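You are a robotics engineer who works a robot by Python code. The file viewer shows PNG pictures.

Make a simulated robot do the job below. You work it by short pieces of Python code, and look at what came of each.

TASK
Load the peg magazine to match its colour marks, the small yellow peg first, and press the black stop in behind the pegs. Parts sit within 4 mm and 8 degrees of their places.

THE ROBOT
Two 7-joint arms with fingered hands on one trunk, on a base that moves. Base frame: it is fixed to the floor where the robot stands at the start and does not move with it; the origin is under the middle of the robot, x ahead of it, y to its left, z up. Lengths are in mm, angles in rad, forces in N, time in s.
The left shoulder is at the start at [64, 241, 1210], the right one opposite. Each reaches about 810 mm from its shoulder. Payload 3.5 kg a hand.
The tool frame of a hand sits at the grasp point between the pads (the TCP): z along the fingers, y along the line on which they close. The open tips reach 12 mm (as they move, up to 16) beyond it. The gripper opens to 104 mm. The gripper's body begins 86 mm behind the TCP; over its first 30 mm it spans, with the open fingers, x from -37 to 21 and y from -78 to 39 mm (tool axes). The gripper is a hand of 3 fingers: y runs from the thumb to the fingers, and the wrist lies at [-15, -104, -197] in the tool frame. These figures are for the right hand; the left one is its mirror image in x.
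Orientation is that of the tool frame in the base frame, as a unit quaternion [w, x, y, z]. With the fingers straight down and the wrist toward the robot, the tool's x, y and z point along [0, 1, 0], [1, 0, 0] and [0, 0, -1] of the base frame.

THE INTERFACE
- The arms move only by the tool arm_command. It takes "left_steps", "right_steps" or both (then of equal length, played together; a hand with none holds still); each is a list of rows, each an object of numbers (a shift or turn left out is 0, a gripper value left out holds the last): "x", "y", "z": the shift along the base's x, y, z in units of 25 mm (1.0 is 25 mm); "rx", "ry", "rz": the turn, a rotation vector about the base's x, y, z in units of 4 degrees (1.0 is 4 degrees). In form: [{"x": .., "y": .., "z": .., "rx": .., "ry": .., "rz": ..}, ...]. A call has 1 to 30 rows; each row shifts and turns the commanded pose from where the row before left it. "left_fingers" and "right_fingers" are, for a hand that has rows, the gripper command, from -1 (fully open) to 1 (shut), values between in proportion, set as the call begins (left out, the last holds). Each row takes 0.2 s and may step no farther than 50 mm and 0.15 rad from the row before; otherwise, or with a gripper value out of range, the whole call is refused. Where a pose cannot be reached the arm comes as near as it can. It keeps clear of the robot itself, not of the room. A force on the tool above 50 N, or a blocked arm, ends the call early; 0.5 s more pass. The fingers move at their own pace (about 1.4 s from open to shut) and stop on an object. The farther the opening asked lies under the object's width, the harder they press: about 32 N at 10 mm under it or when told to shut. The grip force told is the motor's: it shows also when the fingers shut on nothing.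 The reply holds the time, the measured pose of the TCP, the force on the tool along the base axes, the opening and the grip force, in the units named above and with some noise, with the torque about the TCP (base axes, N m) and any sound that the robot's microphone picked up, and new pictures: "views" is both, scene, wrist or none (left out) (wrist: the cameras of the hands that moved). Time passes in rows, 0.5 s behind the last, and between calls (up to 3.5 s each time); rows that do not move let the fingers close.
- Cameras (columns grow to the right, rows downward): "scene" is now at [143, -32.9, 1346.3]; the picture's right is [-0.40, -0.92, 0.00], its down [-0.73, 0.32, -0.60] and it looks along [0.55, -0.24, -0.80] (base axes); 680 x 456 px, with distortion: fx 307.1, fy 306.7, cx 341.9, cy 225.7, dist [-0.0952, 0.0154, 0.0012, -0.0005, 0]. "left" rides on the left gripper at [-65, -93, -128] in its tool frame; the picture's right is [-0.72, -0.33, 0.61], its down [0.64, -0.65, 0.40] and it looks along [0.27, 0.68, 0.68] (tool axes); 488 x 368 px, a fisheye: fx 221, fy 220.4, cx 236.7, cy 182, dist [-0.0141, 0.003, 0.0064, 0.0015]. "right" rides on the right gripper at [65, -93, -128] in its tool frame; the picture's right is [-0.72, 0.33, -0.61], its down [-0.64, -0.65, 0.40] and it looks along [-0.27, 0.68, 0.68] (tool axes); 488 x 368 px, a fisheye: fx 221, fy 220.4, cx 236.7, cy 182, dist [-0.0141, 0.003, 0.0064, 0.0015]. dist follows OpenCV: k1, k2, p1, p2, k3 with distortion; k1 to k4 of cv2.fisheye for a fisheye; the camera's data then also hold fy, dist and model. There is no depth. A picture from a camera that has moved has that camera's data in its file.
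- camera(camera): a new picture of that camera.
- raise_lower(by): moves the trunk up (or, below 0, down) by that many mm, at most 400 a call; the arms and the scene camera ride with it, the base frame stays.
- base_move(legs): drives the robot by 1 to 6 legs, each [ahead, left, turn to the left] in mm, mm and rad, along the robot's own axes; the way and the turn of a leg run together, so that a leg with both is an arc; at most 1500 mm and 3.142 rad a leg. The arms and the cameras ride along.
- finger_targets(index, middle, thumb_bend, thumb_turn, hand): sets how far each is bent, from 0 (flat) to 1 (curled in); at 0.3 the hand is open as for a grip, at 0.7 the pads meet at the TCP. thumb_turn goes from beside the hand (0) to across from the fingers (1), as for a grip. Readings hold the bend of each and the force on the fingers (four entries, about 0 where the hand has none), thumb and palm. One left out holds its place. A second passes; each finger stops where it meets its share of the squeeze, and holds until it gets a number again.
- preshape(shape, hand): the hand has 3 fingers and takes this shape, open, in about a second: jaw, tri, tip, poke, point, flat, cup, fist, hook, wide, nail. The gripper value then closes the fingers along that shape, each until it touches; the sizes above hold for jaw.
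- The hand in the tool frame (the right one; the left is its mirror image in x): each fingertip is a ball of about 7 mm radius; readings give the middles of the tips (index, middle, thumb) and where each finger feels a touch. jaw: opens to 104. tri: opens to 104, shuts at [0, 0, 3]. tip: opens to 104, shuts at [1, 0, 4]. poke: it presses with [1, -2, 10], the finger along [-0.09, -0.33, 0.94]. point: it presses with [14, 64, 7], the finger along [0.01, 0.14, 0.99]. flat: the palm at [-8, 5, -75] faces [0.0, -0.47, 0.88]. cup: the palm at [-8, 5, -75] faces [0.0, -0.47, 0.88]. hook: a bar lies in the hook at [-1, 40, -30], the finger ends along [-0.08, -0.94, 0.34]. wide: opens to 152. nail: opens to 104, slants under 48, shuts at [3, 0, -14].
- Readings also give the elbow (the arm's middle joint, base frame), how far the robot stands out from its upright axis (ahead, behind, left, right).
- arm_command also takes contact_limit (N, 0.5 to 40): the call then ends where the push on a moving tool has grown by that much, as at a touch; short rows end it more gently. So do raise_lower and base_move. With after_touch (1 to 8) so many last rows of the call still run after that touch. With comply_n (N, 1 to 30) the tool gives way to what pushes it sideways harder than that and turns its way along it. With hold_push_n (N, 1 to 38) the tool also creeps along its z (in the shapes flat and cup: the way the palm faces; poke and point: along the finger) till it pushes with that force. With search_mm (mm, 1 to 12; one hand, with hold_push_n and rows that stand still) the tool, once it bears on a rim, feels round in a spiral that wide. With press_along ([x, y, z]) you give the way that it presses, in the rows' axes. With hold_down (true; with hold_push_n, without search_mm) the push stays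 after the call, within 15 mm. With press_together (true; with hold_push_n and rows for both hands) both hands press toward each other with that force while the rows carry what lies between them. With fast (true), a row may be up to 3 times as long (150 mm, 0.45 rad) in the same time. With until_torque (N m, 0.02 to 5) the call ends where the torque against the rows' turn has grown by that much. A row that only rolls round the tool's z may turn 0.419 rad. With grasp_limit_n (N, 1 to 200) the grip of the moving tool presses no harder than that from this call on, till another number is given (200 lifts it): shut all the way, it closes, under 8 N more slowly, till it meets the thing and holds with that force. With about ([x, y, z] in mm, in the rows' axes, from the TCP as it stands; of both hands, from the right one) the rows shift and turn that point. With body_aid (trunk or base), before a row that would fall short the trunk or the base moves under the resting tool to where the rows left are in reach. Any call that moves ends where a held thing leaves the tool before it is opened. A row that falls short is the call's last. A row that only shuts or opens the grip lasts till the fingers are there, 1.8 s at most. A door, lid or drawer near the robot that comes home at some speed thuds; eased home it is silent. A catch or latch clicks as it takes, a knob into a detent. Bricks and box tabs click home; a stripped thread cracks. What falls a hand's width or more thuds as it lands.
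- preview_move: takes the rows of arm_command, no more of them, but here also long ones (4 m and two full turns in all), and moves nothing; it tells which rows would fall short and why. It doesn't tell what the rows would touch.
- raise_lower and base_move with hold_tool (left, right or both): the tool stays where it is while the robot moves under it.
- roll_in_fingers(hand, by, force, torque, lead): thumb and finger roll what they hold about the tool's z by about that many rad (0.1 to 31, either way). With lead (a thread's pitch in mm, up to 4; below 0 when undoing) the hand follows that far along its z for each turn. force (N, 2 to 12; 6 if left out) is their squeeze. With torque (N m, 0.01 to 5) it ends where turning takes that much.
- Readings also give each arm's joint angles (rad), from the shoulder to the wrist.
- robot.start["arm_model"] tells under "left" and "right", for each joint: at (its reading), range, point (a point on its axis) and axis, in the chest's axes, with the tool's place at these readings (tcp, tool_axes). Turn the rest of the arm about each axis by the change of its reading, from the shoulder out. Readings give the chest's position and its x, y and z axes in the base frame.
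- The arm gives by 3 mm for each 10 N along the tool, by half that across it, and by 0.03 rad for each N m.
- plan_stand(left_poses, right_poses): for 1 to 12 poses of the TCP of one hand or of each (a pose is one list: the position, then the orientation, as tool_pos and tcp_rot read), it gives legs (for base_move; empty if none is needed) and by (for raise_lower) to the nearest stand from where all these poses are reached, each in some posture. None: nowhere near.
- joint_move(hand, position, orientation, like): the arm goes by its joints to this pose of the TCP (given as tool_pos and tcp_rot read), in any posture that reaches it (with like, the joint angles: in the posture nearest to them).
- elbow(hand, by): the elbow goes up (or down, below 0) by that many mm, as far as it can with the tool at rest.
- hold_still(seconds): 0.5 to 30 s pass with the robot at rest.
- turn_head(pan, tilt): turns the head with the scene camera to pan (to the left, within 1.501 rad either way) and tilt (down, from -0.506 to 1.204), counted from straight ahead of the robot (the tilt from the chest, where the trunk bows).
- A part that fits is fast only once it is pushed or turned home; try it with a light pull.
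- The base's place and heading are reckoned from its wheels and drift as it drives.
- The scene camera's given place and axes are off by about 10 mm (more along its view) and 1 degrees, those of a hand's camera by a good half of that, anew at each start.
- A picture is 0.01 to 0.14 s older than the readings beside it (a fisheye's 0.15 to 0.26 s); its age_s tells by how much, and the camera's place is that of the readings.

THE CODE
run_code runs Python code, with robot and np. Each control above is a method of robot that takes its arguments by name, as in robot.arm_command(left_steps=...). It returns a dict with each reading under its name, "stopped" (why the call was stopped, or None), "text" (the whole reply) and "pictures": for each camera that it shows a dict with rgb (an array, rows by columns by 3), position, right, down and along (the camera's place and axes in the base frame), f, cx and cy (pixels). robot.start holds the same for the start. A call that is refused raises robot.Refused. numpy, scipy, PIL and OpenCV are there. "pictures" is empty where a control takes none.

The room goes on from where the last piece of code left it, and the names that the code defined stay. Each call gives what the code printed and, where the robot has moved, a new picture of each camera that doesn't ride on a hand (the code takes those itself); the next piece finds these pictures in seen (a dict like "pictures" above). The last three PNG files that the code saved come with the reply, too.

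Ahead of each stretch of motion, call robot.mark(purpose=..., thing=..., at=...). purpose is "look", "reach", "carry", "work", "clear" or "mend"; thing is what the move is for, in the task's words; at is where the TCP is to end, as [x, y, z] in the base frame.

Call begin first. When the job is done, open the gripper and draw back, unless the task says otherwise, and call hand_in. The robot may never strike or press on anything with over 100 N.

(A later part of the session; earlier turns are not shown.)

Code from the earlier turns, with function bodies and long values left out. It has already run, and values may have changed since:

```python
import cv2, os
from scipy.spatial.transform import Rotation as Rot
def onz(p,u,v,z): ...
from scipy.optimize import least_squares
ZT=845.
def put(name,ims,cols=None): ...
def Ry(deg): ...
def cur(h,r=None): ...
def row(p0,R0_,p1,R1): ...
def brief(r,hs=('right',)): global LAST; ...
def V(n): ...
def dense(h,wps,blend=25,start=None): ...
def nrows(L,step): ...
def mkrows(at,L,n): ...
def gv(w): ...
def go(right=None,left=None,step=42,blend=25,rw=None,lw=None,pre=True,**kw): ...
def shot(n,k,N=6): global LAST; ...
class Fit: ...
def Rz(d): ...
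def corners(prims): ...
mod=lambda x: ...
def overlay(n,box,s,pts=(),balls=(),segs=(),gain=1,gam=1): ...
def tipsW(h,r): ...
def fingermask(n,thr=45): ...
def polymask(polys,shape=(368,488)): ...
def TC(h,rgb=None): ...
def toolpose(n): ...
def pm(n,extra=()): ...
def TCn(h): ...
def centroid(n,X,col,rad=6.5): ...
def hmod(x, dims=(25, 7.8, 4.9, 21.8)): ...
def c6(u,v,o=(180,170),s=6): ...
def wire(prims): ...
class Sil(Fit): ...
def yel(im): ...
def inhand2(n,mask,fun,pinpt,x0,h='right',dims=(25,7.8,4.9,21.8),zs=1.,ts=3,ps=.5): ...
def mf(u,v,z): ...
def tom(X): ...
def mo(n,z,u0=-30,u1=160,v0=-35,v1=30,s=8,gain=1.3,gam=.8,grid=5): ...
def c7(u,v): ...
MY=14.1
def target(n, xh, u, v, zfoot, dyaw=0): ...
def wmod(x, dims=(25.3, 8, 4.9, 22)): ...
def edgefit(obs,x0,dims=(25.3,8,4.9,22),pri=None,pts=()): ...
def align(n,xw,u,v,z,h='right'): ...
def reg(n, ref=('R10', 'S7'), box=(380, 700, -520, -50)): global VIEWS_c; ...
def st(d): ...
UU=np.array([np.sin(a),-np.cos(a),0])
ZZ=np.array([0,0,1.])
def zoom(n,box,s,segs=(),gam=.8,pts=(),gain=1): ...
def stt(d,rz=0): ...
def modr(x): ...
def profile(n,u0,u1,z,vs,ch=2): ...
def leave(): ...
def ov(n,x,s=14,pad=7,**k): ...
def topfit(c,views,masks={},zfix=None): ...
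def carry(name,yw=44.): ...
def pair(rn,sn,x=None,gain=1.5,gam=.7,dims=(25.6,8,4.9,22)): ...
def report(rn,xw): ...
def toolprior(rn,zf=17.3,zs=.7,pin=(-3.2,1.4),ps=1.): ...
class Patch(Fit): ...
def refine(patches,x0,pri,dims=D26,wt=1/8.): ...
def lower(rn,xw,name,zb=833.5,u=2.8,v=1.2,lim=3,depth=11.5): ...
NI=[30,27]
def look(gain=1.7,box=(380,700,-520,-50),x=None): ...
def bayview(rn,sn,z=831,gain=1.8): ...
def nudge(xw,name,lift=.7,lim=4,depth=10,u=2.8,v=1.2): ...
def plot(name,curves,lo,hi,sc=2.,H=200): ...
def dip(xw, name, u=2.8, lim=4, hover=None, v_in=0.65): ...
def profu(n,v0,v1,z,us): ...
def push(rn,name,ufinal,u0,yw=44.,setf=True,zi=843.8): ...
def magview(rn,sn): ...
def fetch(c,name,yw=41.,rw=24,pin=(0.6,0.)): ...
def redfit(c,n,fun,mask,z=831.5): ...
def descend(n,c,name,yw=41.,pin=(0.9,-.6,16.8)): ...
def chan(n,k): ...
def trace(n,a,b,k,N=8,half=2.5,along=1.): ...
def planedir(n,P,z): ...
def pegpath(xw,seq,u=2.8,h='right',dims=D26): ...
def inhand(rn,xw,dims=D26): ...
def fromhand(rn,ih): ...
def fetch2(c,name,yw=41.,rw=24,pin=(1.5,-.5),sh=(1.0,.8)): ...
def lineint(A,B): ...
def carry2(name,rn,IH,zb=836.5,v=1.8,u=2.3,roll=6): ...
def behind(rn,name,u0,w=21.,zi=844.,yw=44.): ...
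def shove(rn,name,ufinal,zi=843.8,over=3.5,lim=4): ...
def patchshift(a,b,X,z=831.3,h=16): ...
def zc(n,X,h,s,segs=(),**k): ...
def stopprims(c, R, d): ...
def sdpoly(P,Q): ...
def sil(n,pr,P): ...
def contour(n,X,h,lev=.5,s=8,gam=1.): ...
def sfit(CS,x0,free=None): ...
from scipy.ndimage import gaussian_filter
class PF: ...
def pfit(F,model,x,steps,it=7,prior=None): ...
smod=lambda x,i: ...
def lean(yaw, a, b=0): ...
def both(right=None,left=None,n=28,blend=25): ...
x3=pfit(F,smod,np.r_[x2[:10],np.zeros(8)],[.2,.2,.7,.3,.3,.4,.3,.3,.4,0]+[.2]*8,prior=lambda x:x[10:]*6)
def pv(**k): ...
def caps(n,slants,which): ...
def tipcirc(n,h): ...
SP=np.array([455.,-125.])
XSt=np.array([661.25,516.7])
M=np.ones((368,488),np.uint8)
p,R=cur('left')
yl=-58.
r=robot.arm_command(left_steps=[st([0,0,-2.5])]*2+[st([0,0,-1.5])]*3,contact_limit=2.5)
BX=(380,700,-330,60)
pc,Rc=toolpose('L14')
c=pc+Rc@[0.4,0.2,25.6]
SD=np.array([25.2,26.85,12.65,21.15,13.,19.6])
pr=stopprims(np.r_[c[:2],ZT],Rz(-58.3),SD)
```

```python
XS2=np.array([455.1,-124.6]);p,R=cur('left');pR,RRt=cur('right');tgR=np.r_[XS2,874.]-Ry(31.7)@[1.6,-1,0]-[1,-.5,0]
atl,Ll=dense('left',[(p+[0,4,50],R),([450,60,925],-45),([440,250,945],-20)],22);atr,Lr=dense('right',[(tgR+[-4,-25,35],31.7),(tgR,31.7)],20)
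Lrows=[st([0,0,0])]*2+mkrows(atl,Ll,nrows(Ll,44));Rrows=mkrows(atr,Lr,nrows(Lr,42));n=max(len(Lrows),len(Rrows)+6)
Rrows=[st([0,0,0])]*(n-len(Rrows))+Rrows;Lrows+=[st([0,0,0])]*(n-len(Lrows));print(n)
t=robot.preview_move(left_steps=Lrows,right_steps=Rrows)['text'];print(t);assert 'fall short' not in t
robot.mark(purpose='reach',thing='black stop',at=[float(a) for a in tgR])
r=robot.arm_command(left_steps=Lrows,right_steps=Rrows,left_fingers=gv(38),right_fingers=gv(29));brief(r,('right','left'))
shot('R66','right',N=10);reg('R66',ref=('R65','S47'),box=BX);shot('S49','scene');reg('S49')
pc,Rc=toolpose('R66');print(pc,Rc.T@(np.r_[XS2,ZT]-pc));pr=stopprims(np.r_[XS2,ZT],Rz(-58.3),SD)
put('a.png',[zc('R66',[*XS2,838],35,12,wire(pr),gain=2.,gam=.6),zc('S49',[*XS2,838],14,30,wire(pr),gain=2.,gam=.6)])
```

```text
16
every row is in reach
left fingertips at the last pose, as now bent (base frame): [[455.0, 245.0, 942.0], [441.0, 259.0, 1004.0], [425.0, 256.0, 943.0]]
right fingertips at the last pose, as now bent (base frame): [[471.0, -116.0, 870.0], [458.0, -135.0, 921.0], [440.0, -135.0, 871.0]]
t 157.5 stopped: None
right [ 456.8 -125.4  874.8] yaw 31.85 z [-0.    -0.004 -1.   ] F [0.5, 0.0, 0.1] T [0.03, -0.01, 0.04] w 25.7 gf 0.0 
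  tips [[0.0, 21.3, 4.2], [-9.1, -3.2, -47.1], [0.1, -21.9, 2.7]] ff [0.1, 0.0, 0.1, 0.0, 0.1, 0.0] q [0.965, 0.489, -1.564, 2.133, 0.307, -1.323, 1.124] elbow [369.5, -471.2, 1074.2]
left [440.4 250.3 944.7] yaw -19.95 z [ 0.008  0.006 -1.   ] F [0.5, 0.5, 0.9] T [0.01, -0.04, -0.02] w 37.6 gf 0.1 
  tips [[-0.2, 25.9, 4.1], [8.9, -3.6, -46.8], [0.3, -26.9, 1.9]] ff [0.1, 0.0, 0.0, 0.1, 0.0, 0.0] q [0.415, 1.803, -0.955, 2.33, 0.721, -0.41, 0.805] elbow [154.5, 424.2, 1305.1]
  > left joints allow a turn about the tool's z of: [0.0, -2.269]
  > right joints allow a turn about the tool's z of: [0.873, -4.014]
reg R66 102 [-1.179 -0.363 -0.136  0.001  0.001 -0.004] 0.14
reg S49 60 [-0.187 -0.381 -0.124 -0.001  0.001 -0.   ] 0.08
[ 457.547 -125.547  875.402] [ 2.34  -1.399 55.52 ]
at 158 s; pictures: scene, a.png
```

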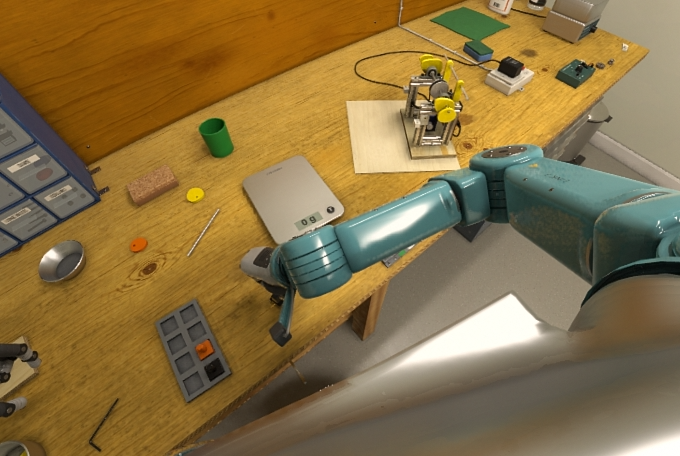

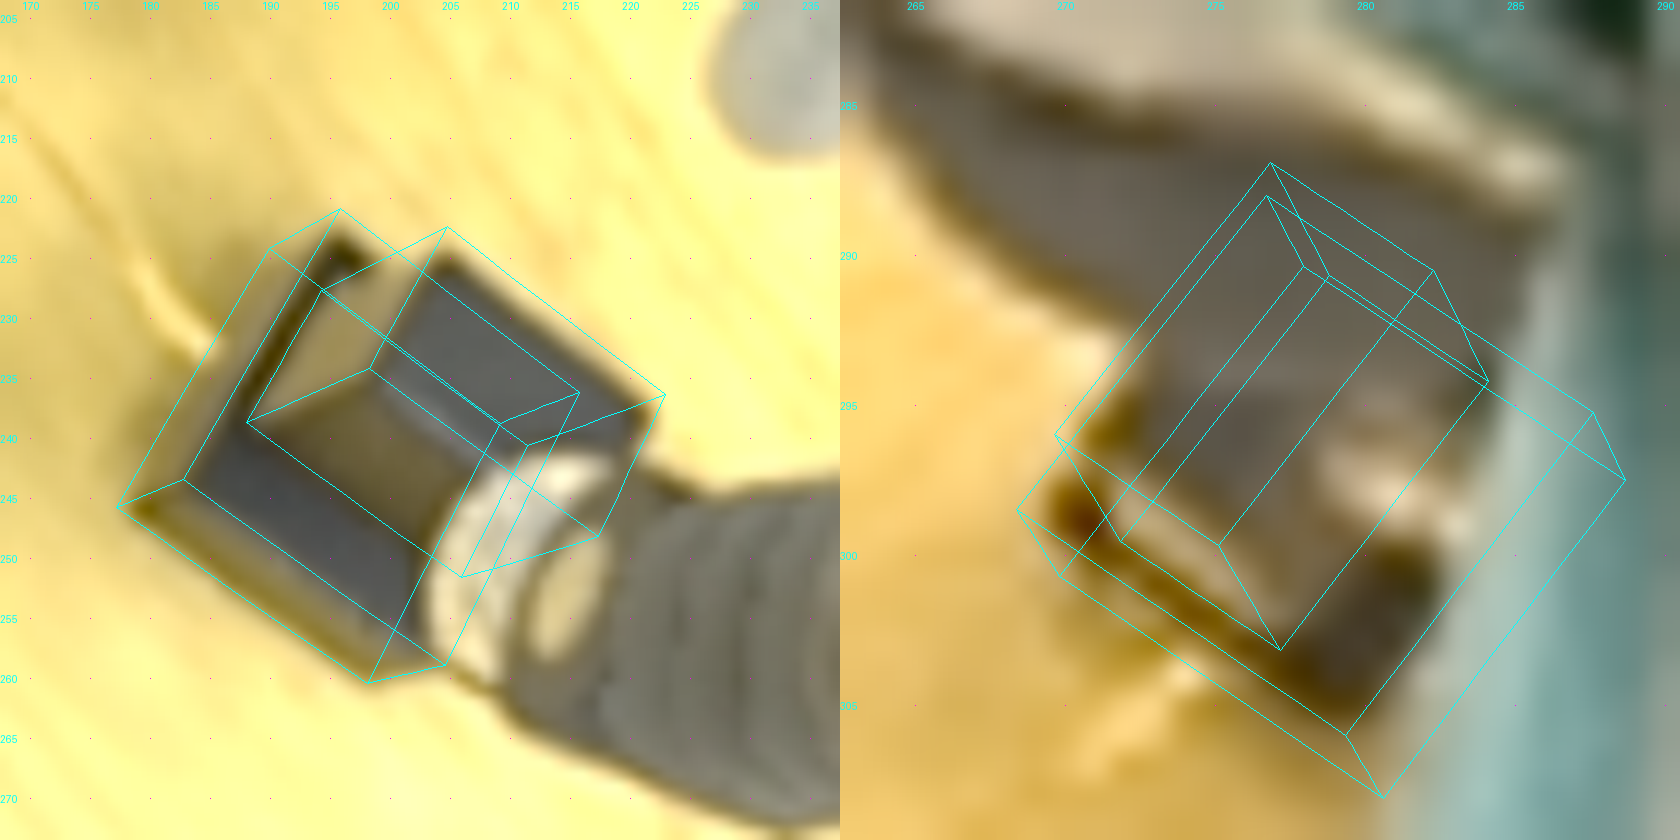

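```python
M=np.ones((368,488),np.uint8);cv2.fillPoly(M,[np.array([(201,275),(201,250),(206,243),(213,239),(222,239),(240,241),(240,275)])],0)
f=PF('R66',pr,mask=M>0);x7=pfit([f],smod,np.r_[XS2+[-1,-.5],-58.3,SD,ZT,0,0],[.2,.2,.7,0,0,0,0,0,0,0,0,0])
x8=pfit([f],smod,x7,[.2,.2,.7,.3,.3,.4,.3,.3,.4,0,0,0]);put('b.png',[f.show()])
XS2=x7[:2];pc,Rc=toolpose('R66');p,R=cur('right');yR=x7[2]+90
tg=p+(np.r_[XS2,ZT]-Ry(yR)@np.array([1.5,-1.2,27.3])-pc);print(tg,yR)
robot.mark(purpose='reach',thing='black stop',at=[float(a) for a in tg])
go(right=[(tg,yR)],step=10)
shot('R67','right',N=10);reg('R67',ref=('R66','S47'),box=BX)
pc,Rc=toolpose('R67');print(pc,Rc.T@(np.r_[XS2,ZT]-pc));pr=stopprims(np.r_[XS2,ZT],Rz(x7[2]),SD)
put('a.png',[zc('R67',[*XS2,838],35,12,wire(pr)+tipcirc('R67','right'),gain=2.,gam=.6)])
```

```text
R66 rms 4.19 psf [ 0.96  3.16 -0.59]
[ 454.6  -125.2   -58.43   25.2    26.85   12.65   21.15   13.     19.6
  819.88    0.      0.  ] 
 [0.05 0.06 0.27 0.   0.   0.   0.   0.   0.   0.   0.   0.  ]
R66 rms 3.95 psf [ 0.65  0.16 -1.42]
[ 454.12 -125.03  -58.58   25.54   25.7    13.59   20.62   11.71   19.92
  819.88    0.      0.  ] 
 [0.14 0.07 0.26 0.23 0.2  0.34 0.18 0.29 0.34 0.   0.   0.  ]
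[ 455.665 -125.703  846.575] 31.565916535526675
rows 5
t 158.9 stopped: None
right [ 454.8 -126.5  846.6] yaw 31.33 z [ 0.002  0.003 -1.   ] F [0.5, 0.1, -0.3] T [0.01, -0.01, 0.01] w 25.7 gf 0.1 
  tips [[0.0, 21.3, 4.2], [-9.1, -3.2, -47.1], [0.1, -21.9, 2.7]] ff [0.0, 0.0, 0.1, 0.0, 0.0, 0.0] q [0.916, 0.489, -1.604, 2.066, 0.225, -1.25, 1.152] elbow [359.4, -472.4, 1066.7]
  > right joints allow a turn about the tool's z of: [1.047, -1.047]
reg R67 137 [-0.203  0.924 -0.16   0.001 -0.001 -0.   ] 0.13
[ 455.528 -125.874  846.786] [ 1.026 -0.569 26.907]
at 159 s; pictures: scene, b.png, a.png
```

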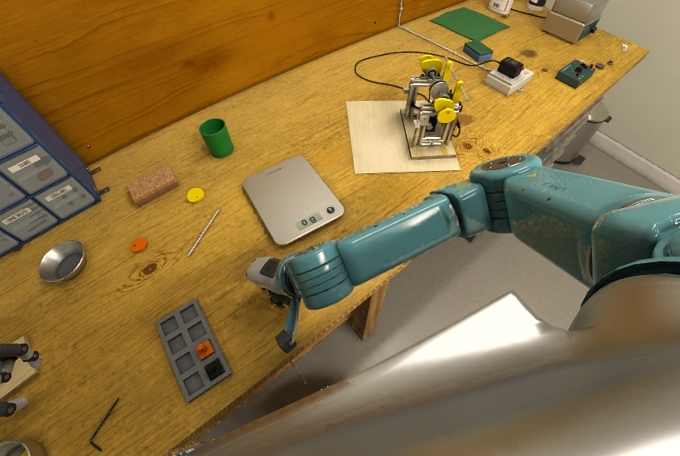

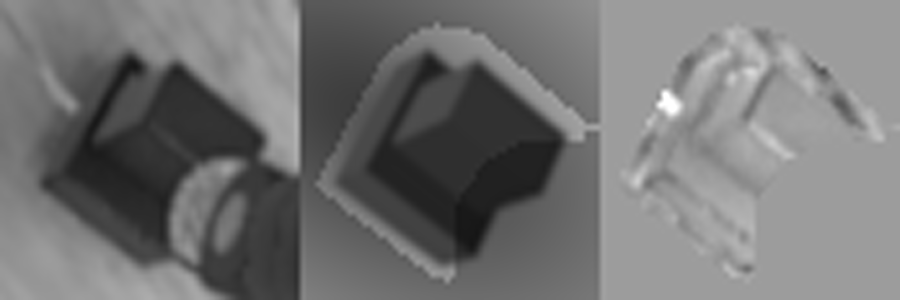

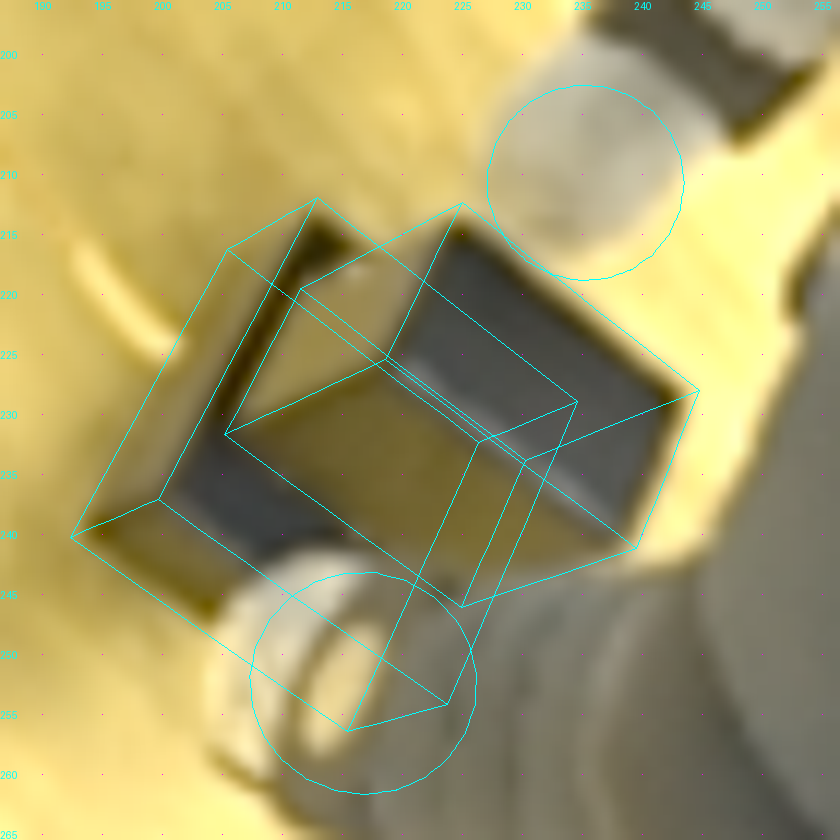

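```python
robot.mark(purpose='reach',thing='black stop',at=[float(a) for a in cur('right')[0]])
r=robot.arm_command(right_steps=[st([0,0,0])],right_fingers=1,grasp_limit_n=16);brief(r)
shot('R68','right',N=10);reg('R68',ref=('R67','S47'),box=BX)
pc,Rc=toolpose('R68');print(pc,Rc.T@(np.r_[XS2,ZT]-pc))
put('a.png',[zc('R68',[*XS2,838],35,12,wire(pr)+tipcirc('R68','right'),gain=2.,gam=.6),zc('R68',[*XS2,838],35,12,gain=1.6,gam=.7)])
M=np.ones((368,488),np.uint8);cv2.fillPoly(M,[np.array([(201,275),(202,247),(207,241),(213,239),(222,240),(240,240),(250,240),(250,275)]),np.array([(226,195),(226,212),(234,219),(246,215),(246,195)]),np.array([(190,213),(203,222),(201,228),(188,220)])],0)
f=PF('R67',pr,mask=M>0);x9=pfit([f],smod,x7,[.2,.2,.7,.3,.3,.4,.3,.3,.4,0,0,0]);put('b.png',[f.show()])
```

```text
t 160.5 stopped: None
right [ 454.8 -126.9  846.4] yaw 31.33 z [ 0.002  0.003 -1.   ] F [0.0, 0.0, -1.0] T [0.01, -0.01, 0.0] w 7.7 gf 16.2 
  tips [[1.7, 9.8, 3.8], [-8.8, -3.0, -53.5], [0.7, -12.3, 2.9]] ff [15.2, 0.0, 0.0, 0.0, 15.2, 0.1] q [0.915, 0.489, -1.604, 2.066, 0.225, -1.25, 1.152] elbow [358.1, -473.2, 1069.5]
  > left_mean force: [0.18, 0.07, 0.12]
  > right_mean force: [0.09, -0.14, 0.1]
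  > right_touch: [[0.1, 5.5, 3.9], -, [0.2, -7.7, 3.4]]
  > right joints allow a turn about the tool's z of: [1.047, -1.047]
reg R68 143 [-0.737  1.362  0.194  0.001 -0.001 -0.001] 0.11
[ 455.388 -126.295  845.807] [ 1.322 -0.212 25.93 ]
R67 rms 3.39 psf [ 0.2  -1.44  0.59]
[ 453.15 -124.8   -59.01   24.95   24.31   14.95   20.58   11.23   19.42
  819.88    0.      0.  ] 
 [0.17 0.05 0.24 0.22 0.23 0.31 0.09 0.15 0.21 0.   0.   0.  ]
at 160 s; pictures: scene, a.png, b.png
```

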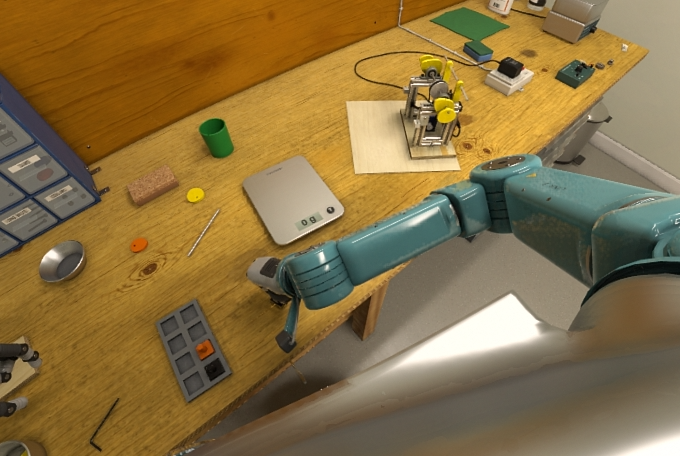

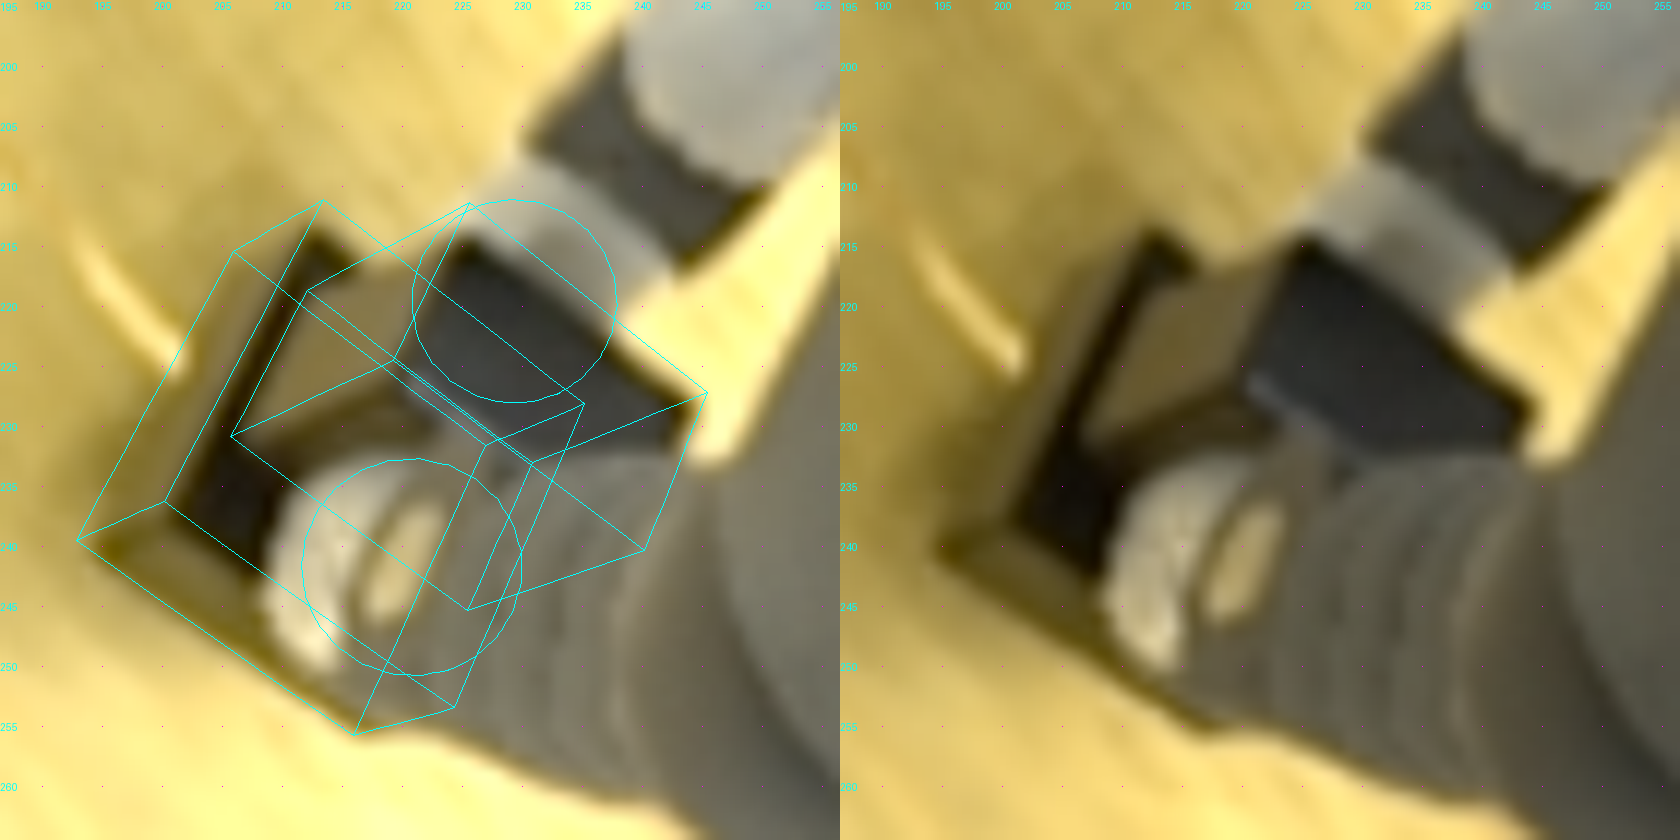

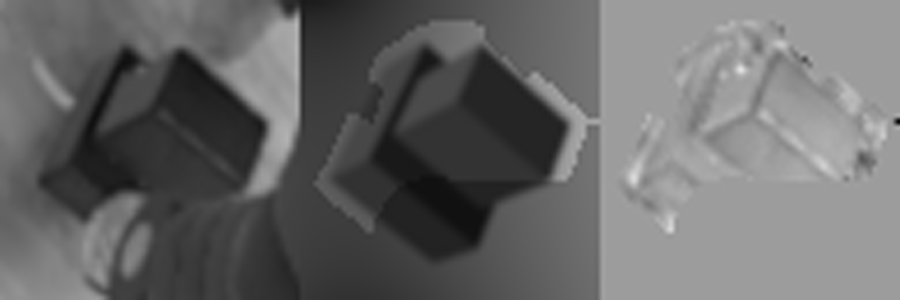

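```python
M68=np.ones((368,488),np.uint8)
cv2.fillPoly(M68,[np.array([(207,246),(207,239),(211,233),(218,230),(228,229),(233,231),(260,231),(260,280),(217,280),(217,253),(211,251)]),np.array([(221,195),(222,212),(226,212),(239,221),(246,218),(252,212),(252,195)]),np.array([(190,213),(203,222),(201,228),(188,220)]),np.array([(246,215),(260,215),(260,235),(246,235)])],0);M68=M68>0
class PF2(PF):
    def inner(s,prims,full=True):
        B=s.basis(prims);use=np.nonzero(np.abs(B[s.m]).sum(0)>.3)[0];c0=np.zeros(B.shape[2])+.015;s.ps=np.array([.62,.3,1.3])
        if s.c is None:
            Bb=gaussian_filter(B,(.6,.6,0));c0[use]=np.linalg.lstsq(Bb[s.m][:,use],s.Y[s.m]**s.g,rcond=None)[0];c0[6:]=np.clip(c0[6:],.004,.2);s.c=c0
        def f(z):
            c=s.c.copy();c[use]=z;return (s.syn(B,c,s.ps)-s.Y)[s.m]*255
        o=least_squares(f,s.c[use],x_scale=.01,max_nfev=15,loss='soft_l1',f_scale=5);s.c[use]=o.x;s.Q=np.linalg.qr(o.jac)[0]
SD=np.array([25.1,26.5,12.7,20.9,12.6,19.6])
f=PF2('R68',pr,pad=3,mask=M68);xa=pfit([f],smod,np.r_[XS2+[-.8,-.5],-57,SD,ZT,0,0],[.2,.2,.7,0,0,0,0,0,0,0,0,0]);put('b.png',[f.show()])
pr=smod(xa,0);put('a.png',[zc('R68',[*XS2,838],30,14,wire(pr),gain=2.,gam=.6)])
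P1=trace('R68',(196,242),(213,253.7),'Y',8,half=2.2);P2=trace('R68',(202.3,234),(210,217),'Y',7,half=1.6)
for P,z in ((P1,ZT),(P2,ZT+12.7)):
    X=np.array([onz(V('R68'),*p,z)[:2] for p in P]);d=np.linalg.svd(X-X.mean(0))[2];print((np.degrees(np.arctan2(d[0,1],d[0,0]))+90)%90-90,abs((X.mean(0)-xa[:2])@d[1]),((X-X.mean(0))@d[1]).round(2))
```

```text
R68 rms 4.58 psf [0.62 0.3  1.3 ]
[ 454.33 -125.75  -57.37   25.1    26.5    12.7    20.9    12.6    19.6
  819.88    0.      0.  ] 
 [0.05 0.05 0.26 0.   0.   0.   0.   0.   0.   0.   0.   0.  ]
-56.676256062373035 13.234792754251064 [ 0.11 -0.04 -0.11 -0.03  0.06  0.02 -0.11  0.09]
-56.48926203872942 12.810316347504342 [ 0.05 -0.02 -0.05 -0.02  0.04 -0.04  0.04]
at 160 s; pictures: b.png, a.png
```

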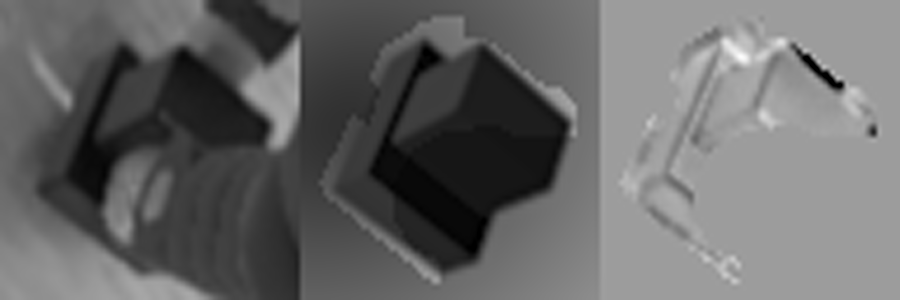

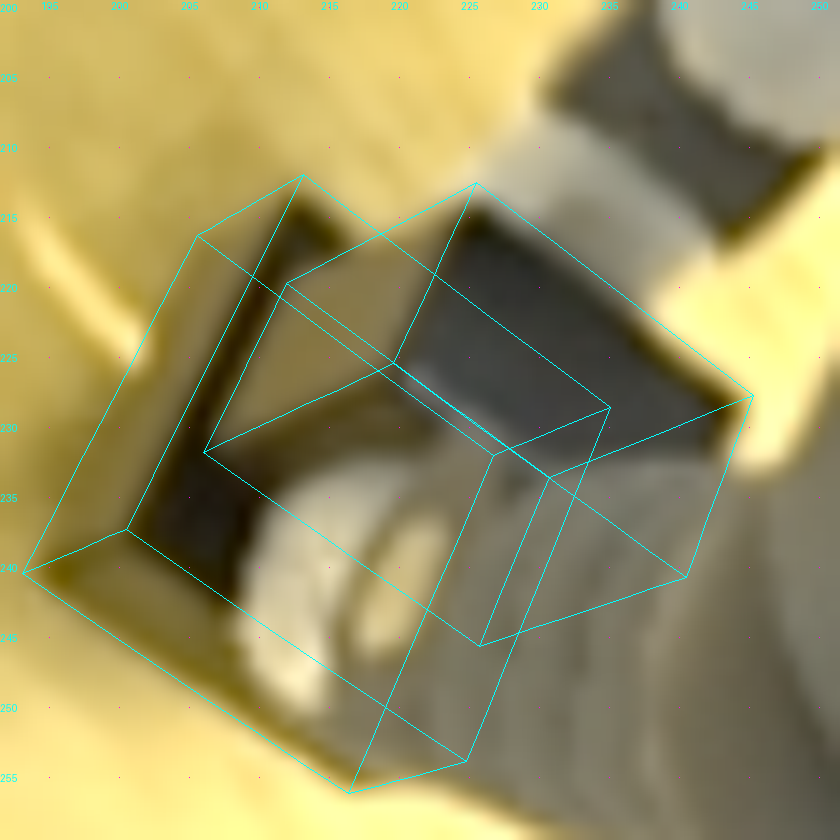

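```python
pc,Rc=toolpose('R68');IS=(Rc.T@(np.r_[454.25,-125.8,ZT]-pc),Rc.T@Rz(-56.7));print(IS)
def Rmag(yaw=0,roll=0,pitch=0): return wmod([0,0,0,yaw,roll,pitch])[0][2]
def stoppose(rn,IS):
    pc,Rc=toolpose(rn);c=tom(pc+Rc@IS[0]);M=Rz(MY-90).T@Rc@IS[1]
    s=least_squares(lambda a:(Rot.from_rotvec(np.radians([a[1],a[2],0])).as_matrix()@Rz(a[0])-M).ravel(),[0,0,0]);return np.array([*c,*s.x])
def sprims(x): return stopprims(mf(*x[:3]),Rmag(*x[3:6]),SD)
def baywire():
    return [[mf(u,v,831) for u,v in ((18.3,14.7),(-12.3,14.7),(-12.3,-12.15),(18.3,-12.15))]]
def spair(rn,sn,x,gain=2.2,gam=.7,extra=True):
    w=wire(sprims(x))+(baywire() if extra else []);c=mf(x[0],x[1],x[2]+14)
    put('a.png',[zc(rn,c,32,14,w,gain=gain,gam=gam),zc(sn,c,16,28,w,gain=gain,gam=gam)]);put('b.png',[zc(rn,c,32,14,gain=gain,gam=gam),zc(sn,c,16,28,gain=gain,gam=gam)])
p,R=cur('right');Rt=Rmag(0,5,0)@IS[1].T;tg=mf(2.2,1.9,836.5)-Rt@IS[0]-np.array([.9,.2,0]);Rt=Rt@Rc.T@R
robot.mark(purpose='carry',thing='black stop',at=[float(a) for a in tg])
go(right=[(p+[0,-8,38],R),(tg-22*UU+22*ZZ,Rt),(tg,Rt)],step=34,blend=18)
rn,sn=look();xs=stoppose(rn,IS);print(xs);spair(rn,sn,xs)
```

```text
(array([ 0.992, -0.826, 25.927]), array([[-0.999,  0.036,  0.001],
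       [ 0.036,  0.999,  0.004],
       [-0.001,  0.004, -1.   ]]))
rows 11
t 163.2 stopped: None
right [ 450.2 -357.2  863.6] yaw 11.93 z [ 0.083  0.023 -0.996] F [-0.2, -0.2, 0.8] T [-0.02, 0.02, 0.0] w 8.0 gf 15.9 
  tips [[1.7, 9.8, 3.8], [-8.0, -2.8, -58.2], [-0.3, -12.0, 2.8]] ff [15.6, 0.0, 0.0, 0.1, 15.5, 0.0] q [0.78, 1.251, -1.538, 2.344, 0.005, -0.948, 1.405] elbow [229.3, -632.9, 1165.6]
  > right_touch: [[0.2, 6.2, 4.1], -, [-0.2, -8.1, 2.9]]
  > right joints allow a turn about the tool's z of: [1.222, -0.698]
reg R64 217 [-0.682  0.309 -1.26   0.002 -0.003 -0.001] 0.1
reg S47 259 [ 0.249 -0.331 -0.187 -0.001  0.001 -0.   ] 0.05
R64 S47 tool [  2.824  -1.598 864.894] [array([  1.5,   8.5, 861.9]), array([ 11. ,  -9.6, 922.6]), array([  2.7, -13.3, 861.1])]
[  1.696  -0.185 838.998  -0.      4.624   0.198]
at 163 s; pictures: scene, a.png, b.png
```

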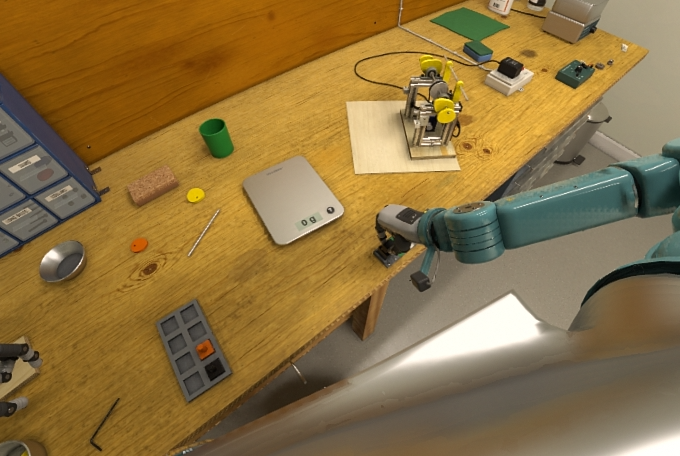

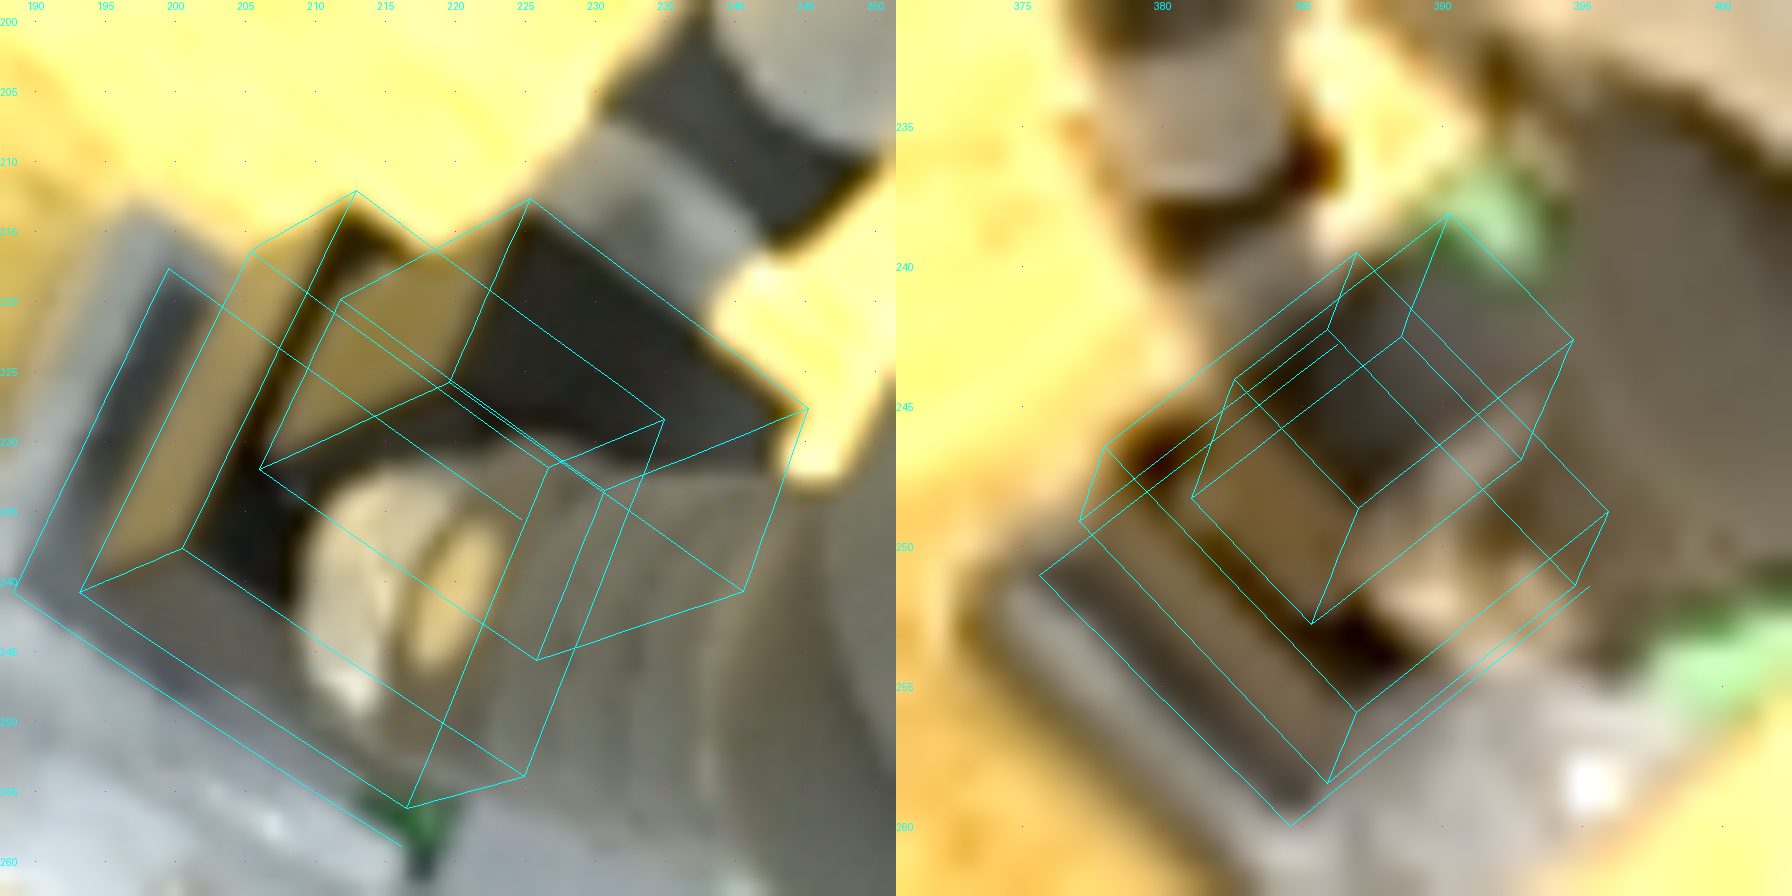

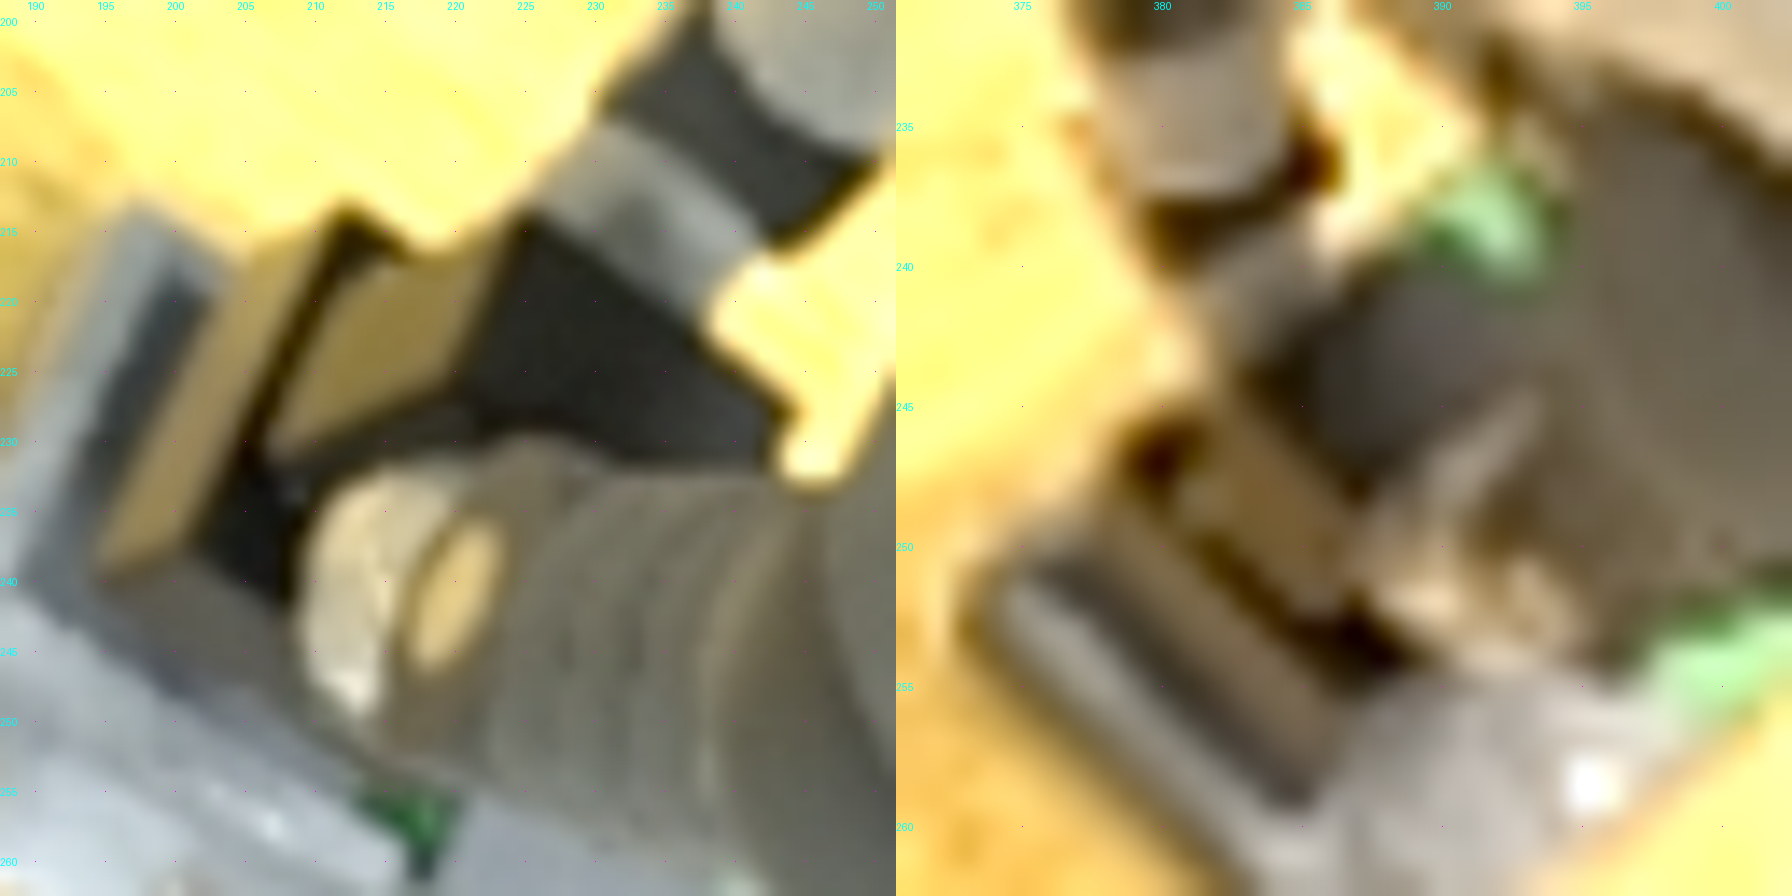

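```python
NI[:]=[70,50]
def spath(x,seq):
    p,R=cur('right');Rp=Rmag(*x[3:6]);c=mf(*x[:3]);ps=[(p,R)]
    for u,v,z,roll in seq:
        D=Rmag(0,roll,0)@Rp.T;ps.append((mf(u,v,z)+D@(p-c),D@R))
    return [row(*ps[i],*ps[i+1]) for i in range(len(seq))],ps
IS=(IS[0]+[0,.4,0],IS[1]);xs=stoppose(rn,IS);print(xs)
rows,ps=spath(xs,[(2.2,1.7,836.6,5.5),(2.4,2.4,834.3,6),(2.4,2.4,832.6,6),(2.4,2.3,831.3,6)])
t=robot.preview_move(right_steps=rows)['text'];assert 'fall short' not in t,t
robot.mark(purpose='carry',thing='black stop',at=[float(a) for a in ps[-1][0]-[0,0,7.5]])
r=robot.arm_command(right_steps=rows,contact_limit=3);brief(r)
rn,sn=look();xs=stoppose(rn,IS);print(xs);spair(rn,sn,xs)
```

```text
[  1.711   0.213 839.032  -0.      4.624   0.198]
t 164.3 stopped: None
right [ 450.8 -357.7  853.2] yaw 11.93 z [ 0.101  0.026 -0.995] F [0.6, 0.2, -0.3] T [-0.03, -0.01, 0.03] w 8.0 gf 15.6 
  tips [[1.7, 9.8, 3.8], [-8.0, -2.8, -58.2], [-0.3, -12.0, 2.8]] ff [15.5, 0.0, 0.0, 0.0, 15.5, 0.1] q [0.75, 1.232, -1.539, 2.313, -0.056, -0.935, 1.433] elbow [232.4, -633.4, 1158.3]
  > right_touch: [[1.4, 6.0, 4.2], -, [-0.5, -7.7, 3.6]]
  > right joints allow a turn about the tool's z of: [1.222, -0.698]
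reg R70 213 [ 1.552  0.08  -0.794 -0.    -0.001 -0.   ] 0.09
reg S50 264 [ 0.236 -0.314 -0.119 -0.001  0.001 -0.   ] 0.05
R70 S50 tool [  3.385   0.881 856.433] [array([  2. ,  11.1, 853.7]), array([ 11.2,  -8.3, 914. ]), array([  3.3, -10.8, 852.4])]
[  2.415   3.209 830.606  -0.009   5.768  -0.121]
at 164 s; pictures: scene, a.png, b.png
```

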